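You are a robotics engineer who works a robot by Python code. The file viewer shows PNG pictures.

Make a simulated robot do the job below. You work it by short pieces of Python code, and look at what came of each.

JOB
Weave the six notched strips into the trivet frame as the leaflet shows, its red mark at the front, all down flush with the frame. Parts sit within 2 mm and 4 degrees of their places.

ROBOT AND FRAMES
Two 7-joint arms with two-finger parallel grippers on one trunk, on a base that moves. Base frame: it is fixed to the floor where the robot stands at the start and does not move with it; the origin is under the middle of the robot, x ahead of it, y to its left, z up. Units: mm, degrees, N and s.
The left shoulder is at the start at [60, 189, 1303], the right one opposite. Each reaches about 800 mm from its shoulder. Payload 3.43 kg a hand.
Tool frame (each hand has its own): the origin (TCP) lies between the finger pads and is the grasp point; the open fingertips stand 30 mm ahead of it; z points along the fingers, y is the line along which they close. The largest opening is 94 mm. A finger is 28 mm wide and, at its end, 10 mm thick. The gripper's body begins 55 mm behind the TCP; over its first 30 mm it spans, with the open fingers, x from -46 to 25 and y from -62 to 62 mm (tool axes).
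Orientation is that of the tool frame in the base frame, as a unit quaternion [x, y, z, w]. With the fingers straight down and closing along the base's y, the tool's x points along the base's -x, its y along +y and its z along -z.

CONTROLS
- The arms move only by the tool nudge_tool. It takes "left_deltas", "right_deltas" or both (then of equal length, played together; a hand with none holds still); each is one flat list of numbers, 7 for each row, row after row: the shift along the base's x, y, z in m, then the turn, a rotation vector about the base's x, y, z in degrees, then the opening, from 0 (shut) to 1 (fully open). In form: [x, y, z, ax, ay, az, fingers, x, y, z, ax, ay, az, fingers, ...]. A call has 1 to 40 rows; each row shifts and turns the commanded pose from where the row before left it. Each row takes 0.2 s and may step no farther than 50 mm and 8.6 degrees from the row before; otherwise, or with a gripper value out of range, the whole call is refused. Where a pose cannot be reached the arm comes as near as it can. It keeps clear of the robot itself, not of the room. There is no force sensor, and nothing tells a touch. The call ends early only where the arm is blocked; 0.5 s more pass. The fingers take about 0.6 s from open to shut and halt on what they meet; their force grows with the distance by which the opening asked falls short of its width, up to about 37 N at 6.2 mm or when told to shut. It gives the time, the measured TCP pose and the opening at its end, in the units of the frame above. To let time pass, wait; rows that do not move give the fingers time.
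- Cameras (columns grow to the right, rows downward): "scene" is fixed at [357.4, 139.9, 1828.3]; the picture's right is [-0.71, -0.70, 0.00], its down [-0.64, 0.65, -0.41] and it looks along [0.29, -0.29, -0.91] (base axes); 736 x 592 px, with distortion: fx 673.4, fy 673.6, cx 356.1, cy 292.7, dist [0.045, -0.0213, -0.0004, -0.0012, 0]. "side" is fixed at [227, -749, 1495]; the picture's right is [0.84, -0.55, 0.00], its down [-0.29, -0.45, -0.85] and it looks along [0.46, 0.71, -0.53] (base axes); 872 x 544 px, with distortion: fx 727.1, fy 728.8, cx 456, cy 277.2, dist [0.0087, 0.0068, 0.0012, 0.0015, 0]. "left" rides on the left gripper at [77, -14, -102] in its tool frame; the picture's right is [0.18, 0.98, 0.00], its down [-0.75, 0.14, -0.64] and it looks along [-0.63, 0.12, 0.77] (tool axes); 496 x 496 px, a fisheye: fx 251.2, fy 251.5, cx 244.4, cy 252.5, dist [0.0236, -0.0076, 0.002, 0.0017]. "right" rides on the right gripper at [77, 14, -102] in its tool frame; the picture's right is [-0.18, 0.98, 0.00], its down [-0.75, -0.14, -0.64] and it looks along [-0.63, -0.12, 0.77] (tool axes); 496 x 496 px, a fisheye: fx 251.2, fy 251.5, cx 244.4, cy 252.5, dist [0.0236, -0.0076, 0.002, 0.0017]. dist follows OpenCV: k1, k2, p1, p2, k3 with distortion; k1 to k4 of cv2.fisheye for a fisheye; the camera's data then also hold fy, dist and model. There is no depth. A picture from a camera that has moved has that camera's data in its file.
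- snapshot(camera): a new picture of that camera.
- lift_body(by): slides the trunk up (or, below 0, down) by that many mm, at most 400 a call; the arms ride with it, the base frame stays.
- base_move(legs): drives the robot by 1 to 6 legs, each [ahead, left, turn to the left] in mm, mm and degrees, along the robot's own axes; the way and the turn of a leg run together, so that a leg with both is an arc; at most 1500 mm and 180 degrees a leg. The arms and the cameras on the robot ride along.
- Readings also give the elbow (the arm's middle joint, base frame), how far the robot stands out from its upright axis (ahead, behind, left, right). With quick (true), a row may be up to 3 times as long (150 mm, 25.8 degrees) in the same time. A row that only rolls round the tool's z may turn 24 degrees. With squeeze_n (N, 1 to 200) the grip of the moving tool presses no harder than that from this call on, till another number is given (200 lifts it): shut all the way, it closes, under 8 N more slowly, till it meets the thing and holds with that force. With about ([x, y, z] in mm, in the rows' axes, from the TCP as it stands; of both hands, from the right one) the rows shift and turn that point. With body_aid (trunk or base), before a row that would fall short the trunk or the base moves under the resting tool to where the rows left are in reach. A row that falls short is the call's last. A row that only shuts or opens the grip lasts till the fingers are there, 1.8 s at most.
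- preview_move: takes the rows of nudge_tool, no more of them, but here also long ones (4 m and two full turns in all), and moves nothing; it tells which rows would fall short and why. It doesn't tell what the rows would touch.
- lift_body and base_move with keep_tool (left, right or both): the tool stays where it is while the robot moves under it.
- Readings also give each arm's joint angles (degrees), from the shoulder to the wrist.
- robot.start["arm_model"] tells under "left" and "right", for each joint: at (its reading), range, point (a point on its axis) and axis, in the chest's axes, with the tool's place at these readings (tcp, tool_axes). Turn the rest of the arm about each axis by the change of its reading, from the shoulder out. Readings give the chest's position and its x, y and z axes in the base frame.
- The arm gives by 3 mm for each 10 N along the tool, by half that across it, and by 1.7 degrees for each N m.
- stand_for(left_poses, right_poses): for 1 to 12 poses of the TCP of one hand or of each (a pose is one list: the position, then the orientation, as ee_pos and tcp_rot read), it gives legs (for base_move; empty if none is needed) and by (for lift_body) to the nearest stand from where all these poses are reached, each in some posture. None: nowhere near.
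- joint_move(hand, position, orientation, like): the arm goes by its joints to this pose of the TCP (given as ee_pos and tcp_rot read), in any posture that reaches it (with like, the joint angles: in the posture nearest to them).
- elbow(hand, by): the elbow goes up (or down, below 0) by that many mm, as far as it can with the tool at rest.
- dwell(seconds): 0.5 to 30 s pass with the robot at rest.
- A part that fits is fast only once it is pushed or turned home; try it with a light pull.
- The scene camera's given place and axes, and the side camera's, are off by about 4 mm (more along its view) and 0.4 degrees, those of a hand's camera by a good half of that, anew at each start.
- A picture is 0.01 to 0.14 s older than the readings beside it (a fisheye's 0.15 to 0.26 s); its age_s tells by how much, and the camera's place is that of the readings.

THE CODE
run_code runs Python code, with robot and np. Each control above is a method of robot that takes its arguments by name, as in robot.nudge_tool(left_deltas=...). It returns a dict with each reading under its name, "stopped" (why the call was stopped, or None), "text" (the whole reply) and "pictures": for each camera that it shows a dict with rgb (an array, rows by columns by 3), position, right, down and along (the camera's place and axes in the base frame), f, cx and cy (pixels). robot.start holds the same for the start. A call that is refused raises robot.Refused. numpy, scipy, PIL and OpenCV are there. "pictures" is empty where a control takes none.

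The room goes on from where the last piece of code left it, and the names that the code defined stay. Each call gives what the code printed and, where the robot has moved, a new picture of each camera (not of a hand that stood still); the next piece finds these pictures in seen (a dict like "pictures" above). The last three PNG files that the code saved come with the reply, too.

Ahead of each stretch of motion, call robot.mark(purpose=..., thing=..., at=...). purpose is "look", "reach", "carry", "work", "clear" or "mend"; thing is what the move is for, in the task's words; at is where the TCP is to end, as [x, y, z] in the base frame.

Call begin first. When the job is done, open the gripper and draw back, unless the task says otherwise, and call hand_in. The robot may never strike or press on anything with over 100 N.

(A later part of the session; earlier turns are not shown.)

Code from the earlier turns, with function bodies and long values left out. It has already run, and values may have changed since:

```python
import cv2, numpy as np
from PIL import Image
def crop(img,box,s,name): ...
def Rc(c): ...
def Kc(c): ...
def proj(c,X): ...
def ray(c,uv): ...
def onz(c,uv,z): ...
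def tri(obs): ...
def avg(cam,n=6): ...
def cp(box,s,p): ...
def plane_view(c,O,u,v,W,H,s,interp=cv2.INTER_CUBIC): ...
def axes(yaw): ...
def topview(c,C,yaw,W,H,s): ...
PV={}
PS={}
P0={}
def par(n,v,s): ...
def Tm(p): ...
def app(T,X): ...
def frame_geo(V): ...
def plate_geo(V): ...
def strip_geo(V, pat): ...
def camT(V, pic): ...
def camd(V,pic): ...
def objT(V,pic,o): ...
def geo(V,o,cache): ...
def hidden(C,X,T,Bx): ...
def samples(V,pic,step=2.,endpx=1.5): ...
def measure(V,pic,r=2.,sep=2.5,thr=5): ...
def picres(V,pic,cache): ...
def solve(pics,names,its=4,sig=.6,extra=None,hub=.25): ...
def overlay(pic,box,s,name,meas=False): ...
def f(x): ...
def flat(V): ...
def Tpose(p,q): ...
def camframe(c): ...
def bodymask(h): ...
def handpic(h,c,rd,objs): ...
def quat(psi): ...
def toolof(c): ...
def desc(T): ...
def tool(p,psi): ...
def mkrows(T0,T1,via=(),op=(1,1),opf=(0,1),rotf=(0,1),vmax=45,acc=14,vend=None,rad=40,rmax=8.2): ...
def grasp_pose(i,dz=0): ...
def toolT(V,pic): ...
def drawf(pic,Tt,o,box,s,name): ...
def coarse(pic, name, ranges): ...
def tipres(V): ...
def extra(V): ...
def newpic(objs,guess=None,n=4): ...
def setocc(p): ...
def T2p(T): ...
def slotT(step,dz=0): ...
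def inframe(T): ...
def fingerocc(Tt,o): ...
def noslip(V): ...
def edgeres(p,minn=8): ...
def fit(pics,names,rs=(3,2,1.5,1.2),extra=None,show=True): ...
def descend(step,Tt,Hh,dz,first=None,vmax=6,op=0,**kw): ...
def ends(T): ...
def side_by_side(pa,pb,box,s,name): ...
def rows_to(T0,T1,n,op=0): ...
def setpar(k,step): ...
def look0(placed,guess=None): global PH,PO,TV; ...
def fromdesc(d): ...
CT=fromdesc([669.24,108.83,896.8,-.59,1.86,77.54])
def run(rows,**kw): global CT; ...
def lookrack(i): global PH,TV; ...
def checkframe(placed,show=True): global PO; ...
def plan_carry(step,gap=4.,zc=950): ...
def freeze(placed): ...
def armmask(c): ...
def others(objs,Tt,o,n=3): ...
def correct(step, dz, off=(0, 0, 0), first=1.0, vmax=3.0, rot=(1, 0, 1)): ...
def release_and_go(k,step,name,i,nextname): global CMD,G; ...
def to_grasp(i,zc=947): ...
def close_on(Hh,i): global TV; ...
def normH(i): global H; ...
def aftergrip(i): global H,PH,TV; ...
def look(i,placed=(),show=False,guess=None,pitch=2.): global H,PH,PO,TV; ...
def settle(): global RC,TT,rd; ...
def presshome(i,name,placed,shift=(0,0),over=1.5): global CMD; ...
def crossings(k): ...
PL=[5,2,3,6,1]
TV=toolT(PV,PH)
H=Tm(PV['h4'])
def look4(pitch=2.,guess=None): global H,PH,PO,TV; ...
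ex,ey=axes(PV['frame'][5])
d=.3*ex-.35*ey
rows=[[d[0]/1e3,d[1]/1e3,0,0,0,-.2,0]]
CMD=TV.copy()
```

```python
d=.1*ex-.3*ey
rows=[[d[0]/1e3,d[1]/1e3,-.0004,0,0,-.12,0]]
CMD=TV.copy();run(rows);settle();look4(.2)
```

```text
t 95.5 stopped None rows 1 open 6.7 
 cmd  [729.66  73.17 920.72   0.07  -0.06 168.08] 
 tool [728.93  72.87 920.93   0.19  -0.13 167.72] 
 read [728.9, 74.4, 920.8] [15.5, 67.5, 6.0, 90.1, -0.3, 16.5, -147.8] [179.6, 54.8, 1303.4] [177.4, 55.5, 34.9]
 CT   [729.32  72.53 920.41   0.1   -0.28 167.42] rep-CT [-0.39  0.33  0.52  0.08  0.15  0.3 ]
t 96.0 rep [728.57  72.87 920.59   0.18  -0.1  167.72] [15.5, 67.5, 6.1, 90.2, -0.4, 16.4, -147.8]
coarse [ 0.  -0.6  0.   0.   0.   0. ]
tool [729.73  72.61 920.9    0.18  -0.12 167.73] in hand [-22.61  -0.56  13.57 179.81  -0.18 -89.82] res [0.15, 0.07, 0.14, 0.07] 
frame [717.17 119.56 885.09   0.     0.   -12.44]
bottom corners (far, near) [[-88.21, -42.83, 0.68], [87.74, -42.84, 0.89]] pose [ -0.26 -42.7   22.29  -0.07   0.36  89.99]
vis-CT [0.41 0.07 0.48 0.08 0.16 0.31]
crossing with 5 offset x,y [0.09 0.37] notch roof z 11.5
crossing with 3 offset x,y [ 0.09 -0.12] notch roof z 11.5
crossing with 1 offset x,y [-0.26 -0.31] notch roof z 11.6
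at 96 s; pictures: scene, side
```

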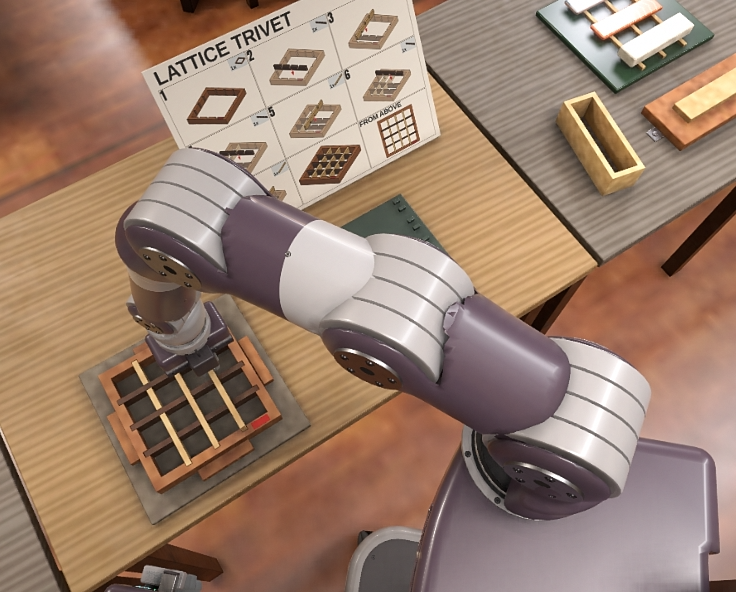

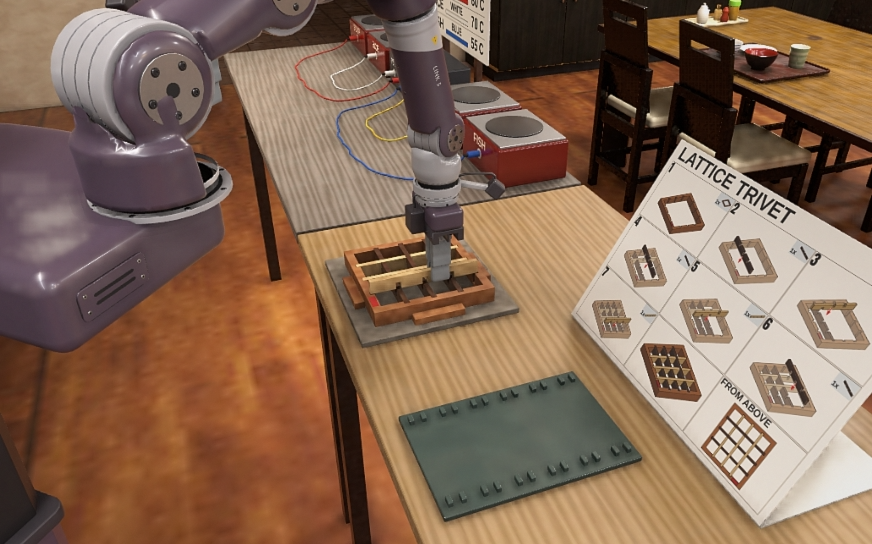

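```python
rows=[[0,0,-.0016,0,0,0,0],[0,0,-.0022,0,0,0,0],[0,0,-.0022,0,0,0,0]]
CMD=TV.copy();run(rows);settle();look4()
```

```text
t 97.0 stopped None rows 3 open 6.7 
 cmd  [729.73  72.61 914.9    0.18  -0.12 167.73] 
 tool [727.96  73.46 913.74  -0.02  -0.03 167.58] 
 read [728.7, 73.5, 914.9] [15.5, 68.3, 6.2, 89.5, 0.2, 15.9, -148.3] [179.5, 54.5, 1303.3] [177.4, 55.5, 34.9]
 CT   [729.32  72.53 914.41   0.1   -0.28 167.42] rep-CT [-1.36  0.92 -0.67 -0.12  0.25  0.16]
t 97.5 rep [728.05  73.42 913.84   0.01  -0.03 167.58] [15.5, 68.3, 6.2, 89.5, 0.1, 16.0, -148.2]
coarse [0.  0.6 0.  0.  0.  0. ]
tool [729.47  72.62 915.06  -0.04  -0.05 167.71] in hand [-22.62  -0.51  13.54 179.91  -0.19 -89.79] res [0.15, 0.07, 0.12, 0.07] 
frame [717.07 119.59 885.09   0.     0.   -12.46]
bottom corners (far, near) [[-88.36, -42.74, -5.11], [87.59, -42.86, -4.99]] pose [ -0.4  -42.74  16.45  -0.04   0.16  89.96]
vis-CT [ 0.15  0.09  0.65 -0.14  0.22  0.29]
crossing with 5 offset x,y [-0.07  0.39] notch roof z 5.7
crossing with 3 offset x,y [-0.09 -0.12] notch roof z 5.7
crossing with 1 offset x,y [-0.39 -0.35] notch roof z 5.7
at 98 s; pictures: scene, right, side
```

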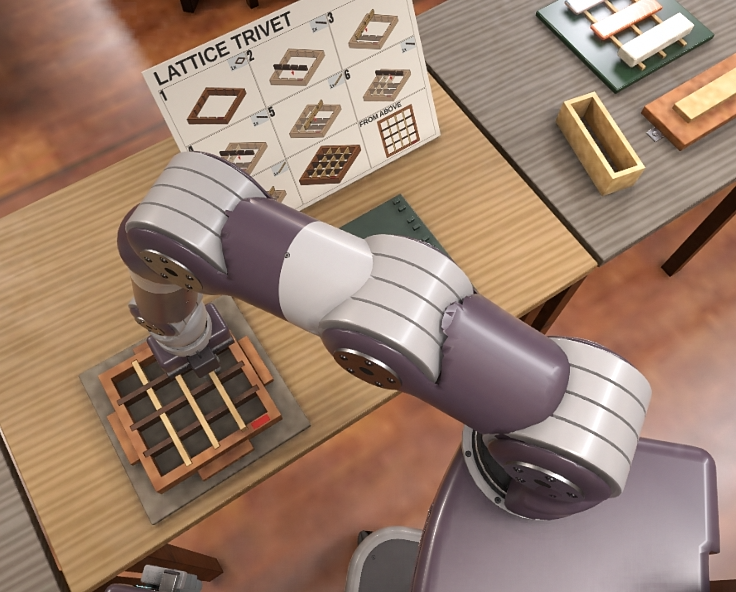

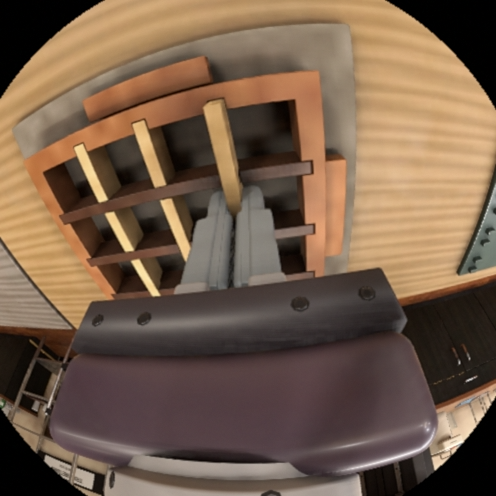

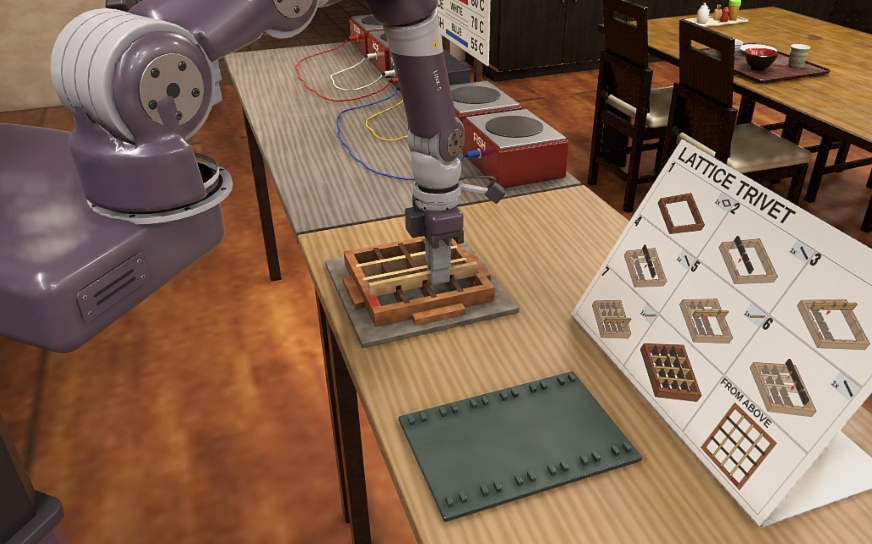

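```python
d=.18*ex
rows=[[d[0]/1e3,d[1]/1e3,-.0024,0,0,0,0],[0,0,-.0026,0,0,0,0],[0,0,-.0022,0,0,0,0],[0,0,-.002,0,0,0,0]]
CMD=TV.copy();run(rows);settle();look4()
```

```text
t 98.6 stopped None rows 4 open 6.7 
 cmd  [729.65  72.58 905.86  -0.04  -0.05 167.71] 
 tool [728.45  73.41 903.67  -0.03   0.03 167.62] 
 read [728.4, 73.3, 905.1] [15.6, 69.9, 6.4, 88.2, 0.4, 15.4, -148.7] [179.6, 54.9, 1303.3] [177.4, 55.5, 34.9]
 CT   [729.5   72.49 905.21   0.1   -0.28 167.42] rep-CT [-1.04  0.91 -1.54 -0.13  0.31  0.2 ]
t 99.1 rep [728.39  73.22 903.93  -0.04   0.06 167.62] [15.6, 69.8, 6.4, 88.3, 0.4, 15.4, -148.7]
coarse [ 0.  0. -1.  0.  0.  0.]
tool [729.8   72.34 905.2   -0.11  -0.   167.74] in hand [-22.62  -0.57  13.6  179.89  -0.22 -89.81] res [0.14, 0.07, 0.12, 0.07] 
frame [717.08 119.6  885.09  -0.     0.   -12.46]
bottom corners (far, near) [[-87.93, -42.95, -15.17], [88.01, -42.9, -14.81]] pose [ -0.   -42.89   6.51  -0.12   0.11  90.01]
vis-CT [ 0.3  -0.16 -0.01 -0.21  0.28  0.32]
crossing with 5 offset x,y [0.27 0.22] notch roof z -4.3
crossing with 3 offset x,y [ 0.27 -0.26] notch roof z -4.2
crossing with 1 offset x,y [ 0.02 -0.45] notch roof z -4.2
at 99 s; pictures: scene, right, side
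```

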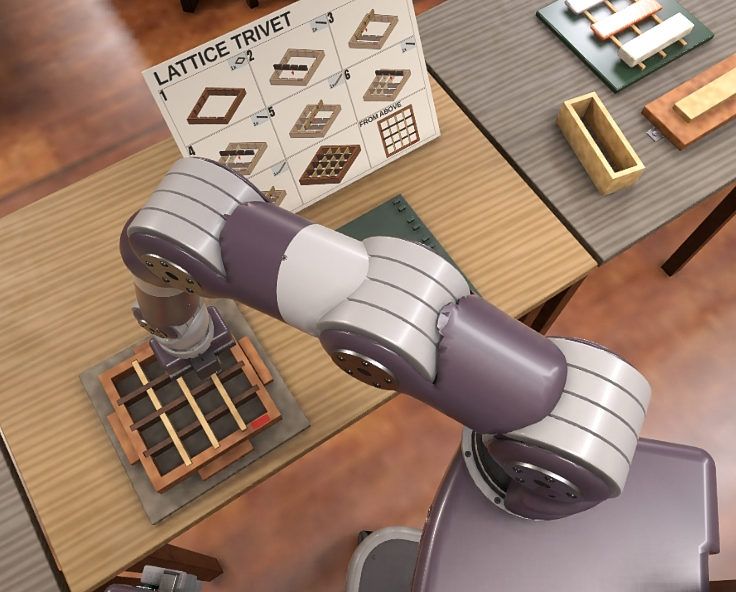

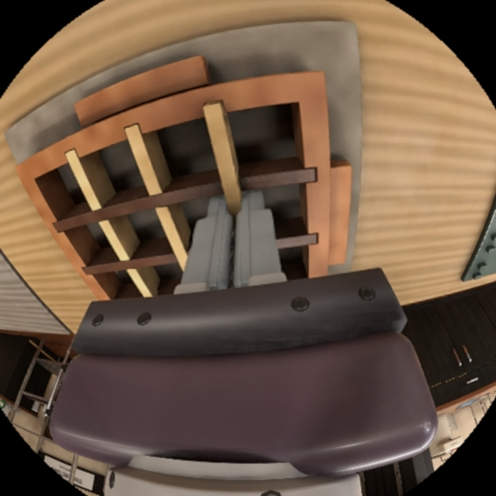

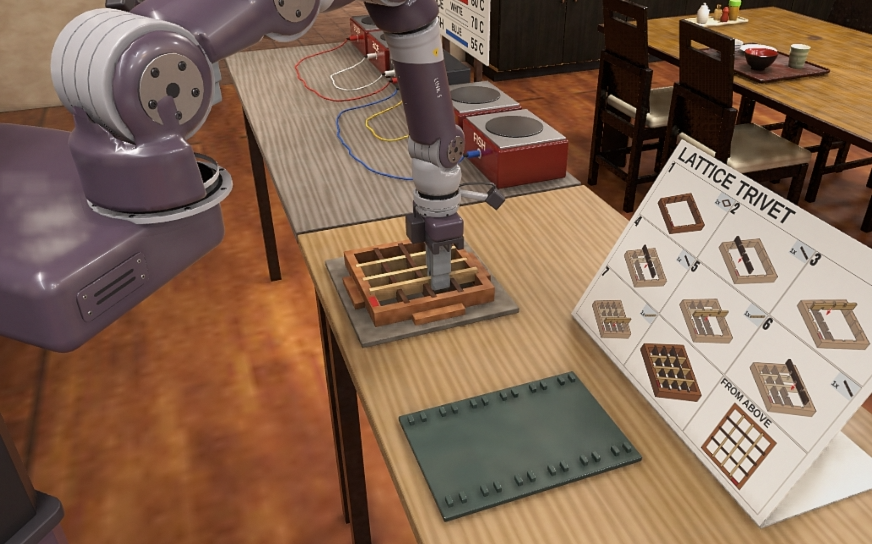

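```python
robot.mark(purpose='work',thing='press the third light strip home',at=[float(x) for x in TV[:3,3]-[0,0,6.5]])
g=TV.copy();g[2,3]-=6.5
CMD=TV.copy();run([[0,0,-.0033,0,0,0,0]]*3);settle();look4(guess=g)
crop(PO[1]['c']['rgb'],(330,220,510,335),7,'c.png')
```

```text
t 100.1 stopped None rows 3 open 6.7 
 cmd  [729.8   72.34 895.3   -0.11  -0.   167.74] 
 tool [728.55  73.99 898.96  -0.09  -0.1  167.6 ] 
 read [728.5, 73.4, 898.5] [15.6, 71.3, 6.3, 86.8, 0.3, 15.6, -148.6] [175.3, 56.0, 1304.5] [177.4, 55.5, 34.9]
 CT   [729.5   72.49 895.31   0.1   -0.28 167.42] rep-CT [-0.94  1.5   3.65 -0.19  0.18  0.18]
t 100.6 rep [728.63  74.   898.95  -0.04  -0.1  167.6 ] [15.5, 71.2, 6.3, 86.8, 0.2, 15.6, -148.4]
coarse [0. 0. 0. 0. 0. 0.]
tool [729.82  72.66 898.73  -0.04  -0.08 167.73] in hand [-22.62  -0.48  13.77 179.92  -0.23 -89.79] res [0.13, 0.07, 0.11, 0.07] 
frame [717.08 119.59 885.09   0.     0.   -12.46]
bottom corners (far, near) [[-88.05, -42.72, -21.6], [87.91, -42.77, -21.58]] pose [ -0.07 -42.67  -0.09  -0.01   0.2   89.98]
vis-CT [ 0.32  0.16  3.42 -0.14  0.2   0.31]
crossing with 5 offset x,y [0.21 0.44] notch roof z -10.8
crossing with 3 offset x,y [ 0.16 -0.06] notch roof z -10.8
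crossing with 1 offset x,y [ 0.05 -0.2 ] notch roof z -10.8
at 101 s; pictures: scene, right, side, c.png
```

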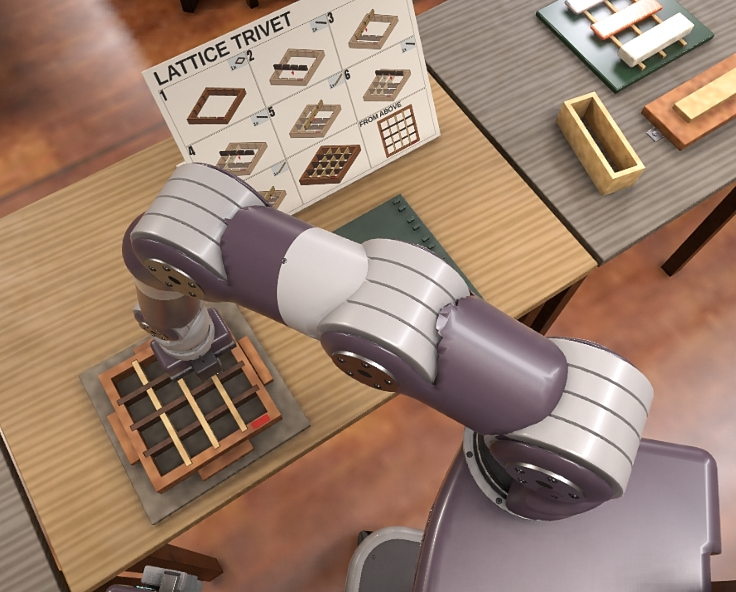

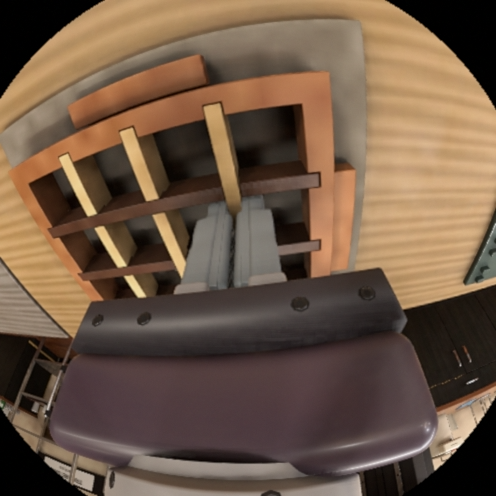

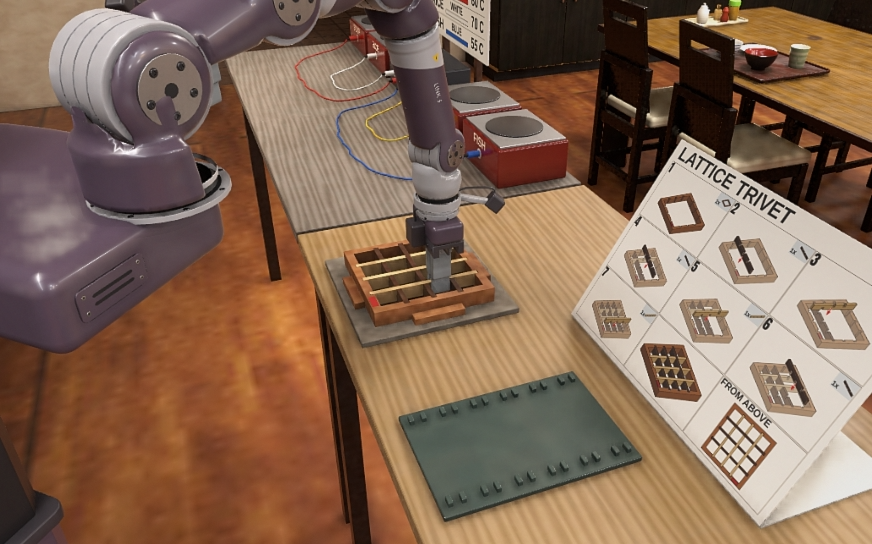

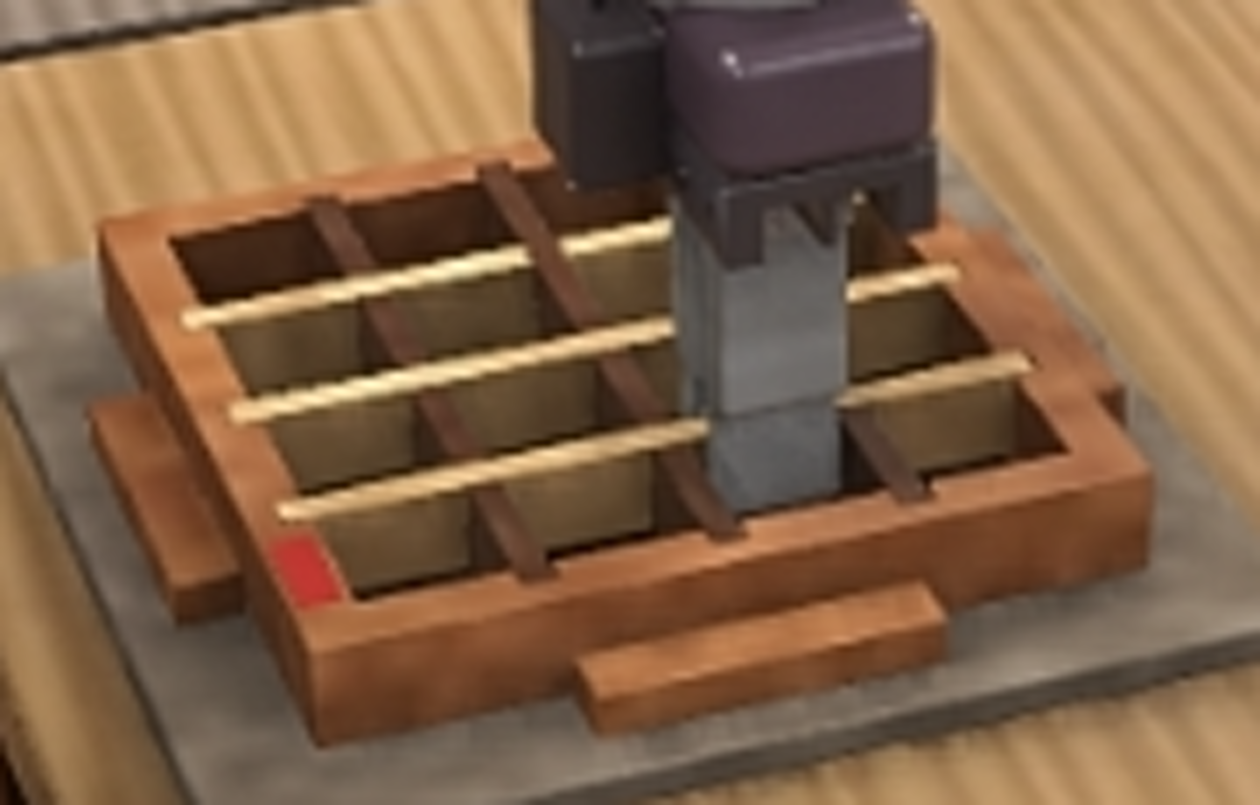

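```python
setpar(4,7);PV['p4']=inframe(TV@H);PL=[5,2,3,6,1,4]
B=CT.copy();B[:3,3]=[665,10,1060]
robot.mark(purpose='clear',thing='finished trivet',at=[665,10,1060])
robot.nudge_tool(right_deltas=[0,0,0,0,0,0,.28])
rows=mkrows(CT,B,via=[[*CT[:2,3],975]],op=(.28,1),opf=(.3,.9),acc=10,vmax=40,rad=35)
print(np.c_[np.cumsum(rows[:,:3]*1000,0)+CT[:3,3],rows[:,6]].round(2))
run(rows);settle()
for k in PL:
    n='p%d'%k;P0[n]=PV[n].copy();PS[n]=np.array([.6,.6,3,2,1.5,.4])
look0(PL,guess=CT)
Image.fromarray(topview(camd(PV,PH),PV['frame'][:3],PV['frame'][5],230,230,4)).save('a.png')
crop(PO[1]['c']['rgb'],(330,220,510,335),7,'b.png')
crop(PO[0]['c']['rgb'],(80,290,320,520),4,'c.png')
```

```text
[[ 729.5    72.49  900.64    0.28]
 [ 729.5    72.49  915.74    0.28]
 [ 729.49   72.48  940.63    0.28]
 [ 724.27   67.42  974.25    0.4 ]
 [ 706.73   50.43 1005.01    0.64]
 [ 688.64   32.9  1028.85    0.85]
 [ 675.66   20.32 1045.96    1.  ]
 [ 667.78   12.69 1056.34    1.  ]
 [ 665.     10.   1060.      1.  ]]
t 103.4 stopped None rows 9 open 93.7 
 cmd  [ 665.3     9.84 1059.99   -0.11   -0.    167.74] 
 tool [ 664.66   10.8  1059.24   -0.03    0.13  167.52] 
 read [664.0, 10.9, 1060.3] [21.8, 36.3, 9.7, 118.3, -0.4, 15.6, -154.0] [177.2, 54.9, 1303.5] [177.4, 55.5, 34.9]
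 CT   [ 665.     10.   1060.      0.1    -0.28  167.42] rep-CT [-0.34  0.8  -0.76 -0.13  0.41  0.1 ]
t 103.9 rep [ 664.96   11.06 1058.93    0.06    0.04  167.55] [21.7, 36.4, 9.7, 118.2, -0.5, 15.8, -153.8]
coarse [1.8 0.  1.  0.  0.  0. ]
tool [ 665.69   11.14 1061.27    0.2     0.07  167.62] res [0.09, 0.07, 0.11, 0.06] 
frame [717.07 119.6  885.09  -0.     0.   -12.47]
p5 [-43.29  -0.21  -0.07  -0.02   0.17  -0.06] top at ends [-0.1  -0.04] [0.06 0.18 0.15 0.14 0.31 0.06]
p2 [-0.03 43.43 -0.01 -0.04 -0.26 90.02] top at ends [-0.07  0.06] [0.18 0.09 0.13 0.14 0.41 0.09]
p3 [-0.17  1.03 -0.06 -0.01  0.11 -0.03] top at ends [-0.07 -0.05] [0.07 0.17 0.16 0.16 0.29 0.06]
p6 [ 0.07  0.4  -0.04  0.03  0.01 90.03] top at ends [ 0.01 -0.08] [0.24 0.08 0.14 0.16 0.42 0.09]
p1 [43.13 -0.   -0.2   0.19  0.31 -0.17] top at ends [ 0.09 -0.48] [0.08 0.25 0.19 0.18 0.26 0.07]
p4 [ -0.11 -42.71  -0.02   0.03  -0.15  90.01] top at ends [ 0.03 -0.06] [0.25 0.07 0.14 0.15 0.29 0.07]
at 104 s; pictures: scene, right, side, a.png, b.png, c.png
```

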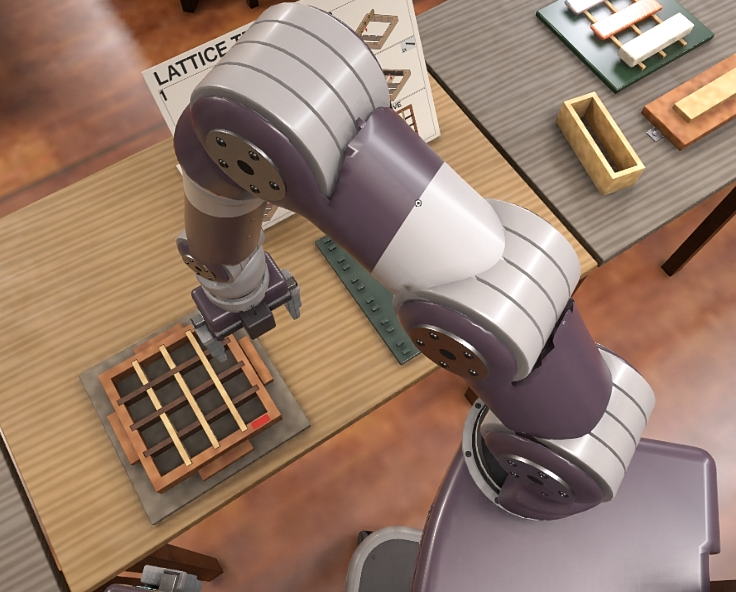

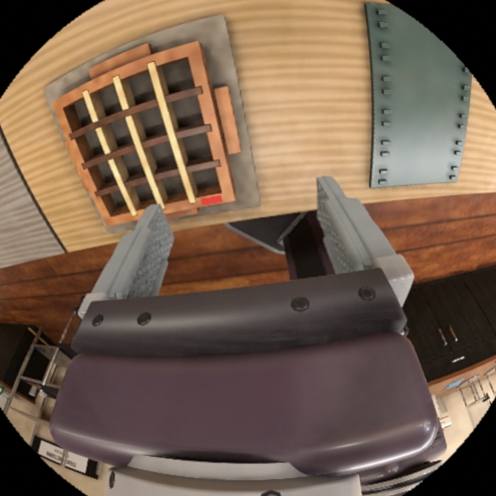

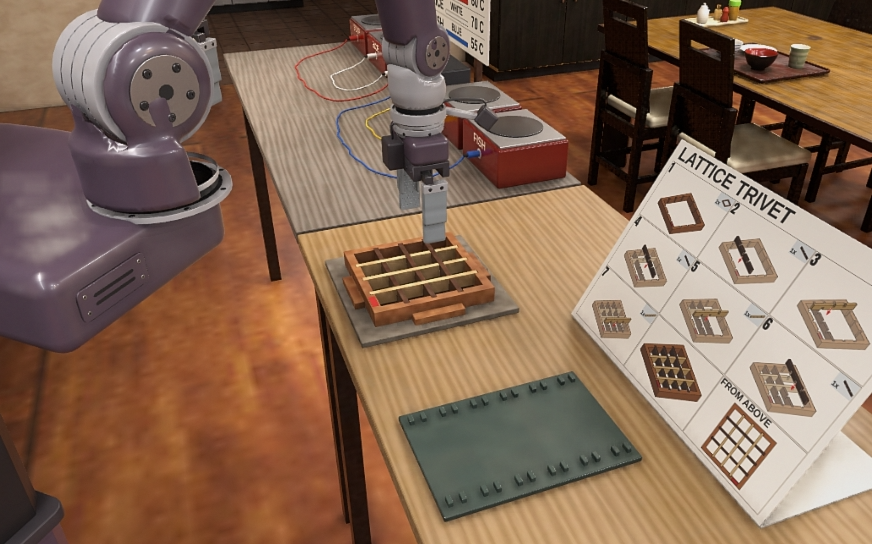

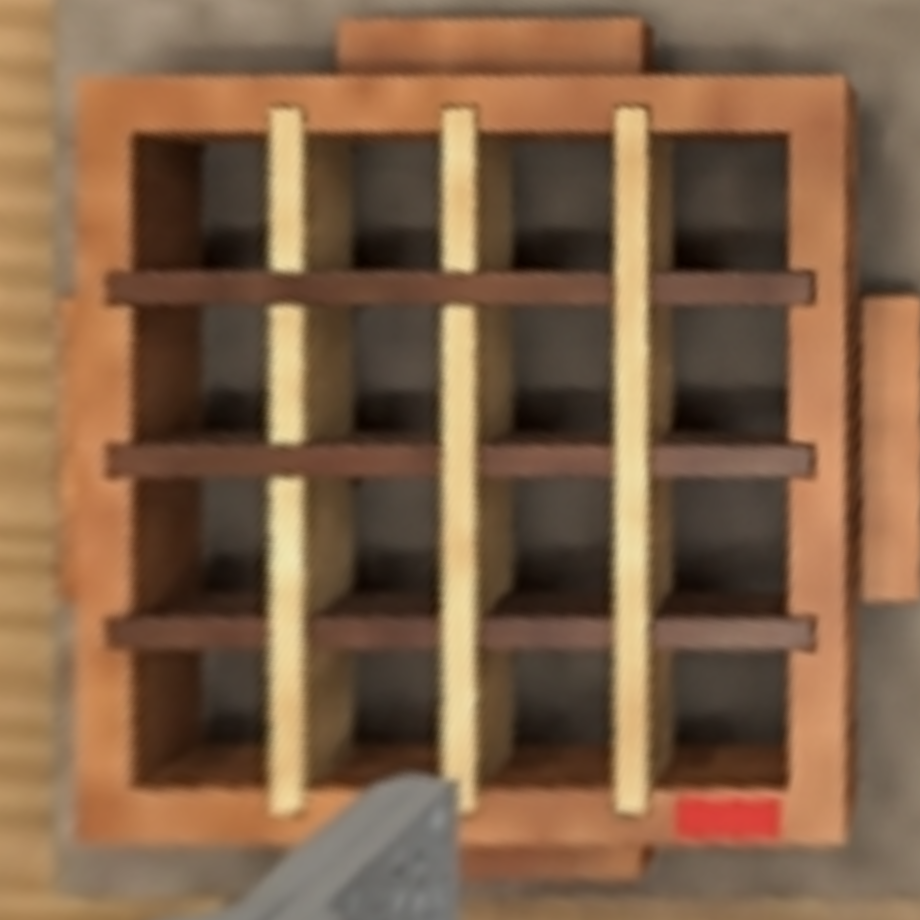

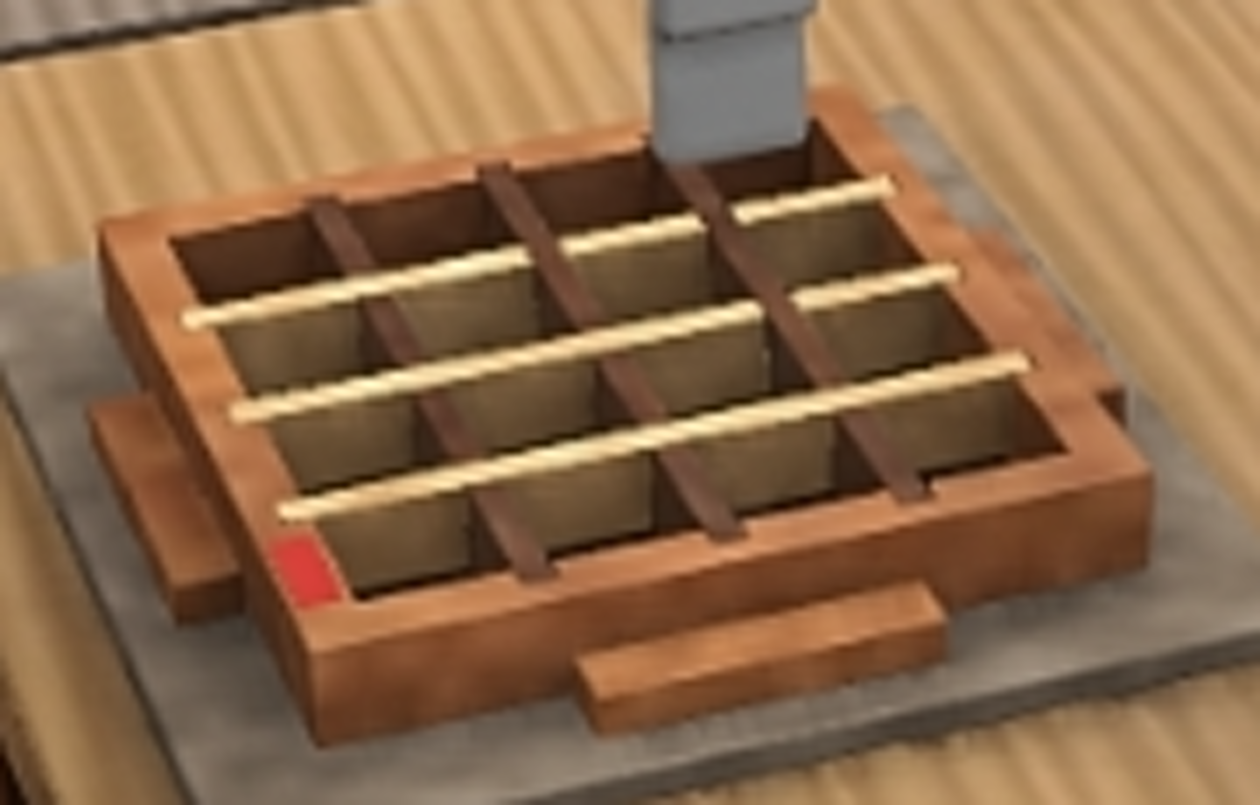

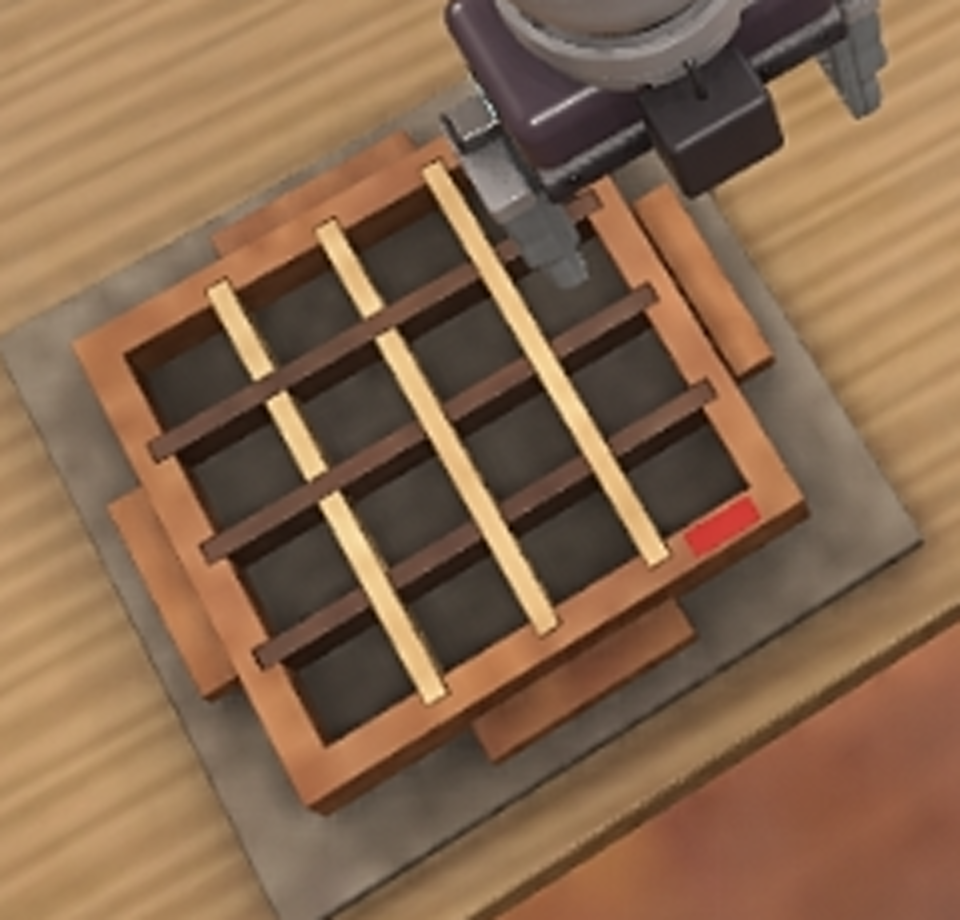

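Request:
hand_in()

```text
Handed in.
```

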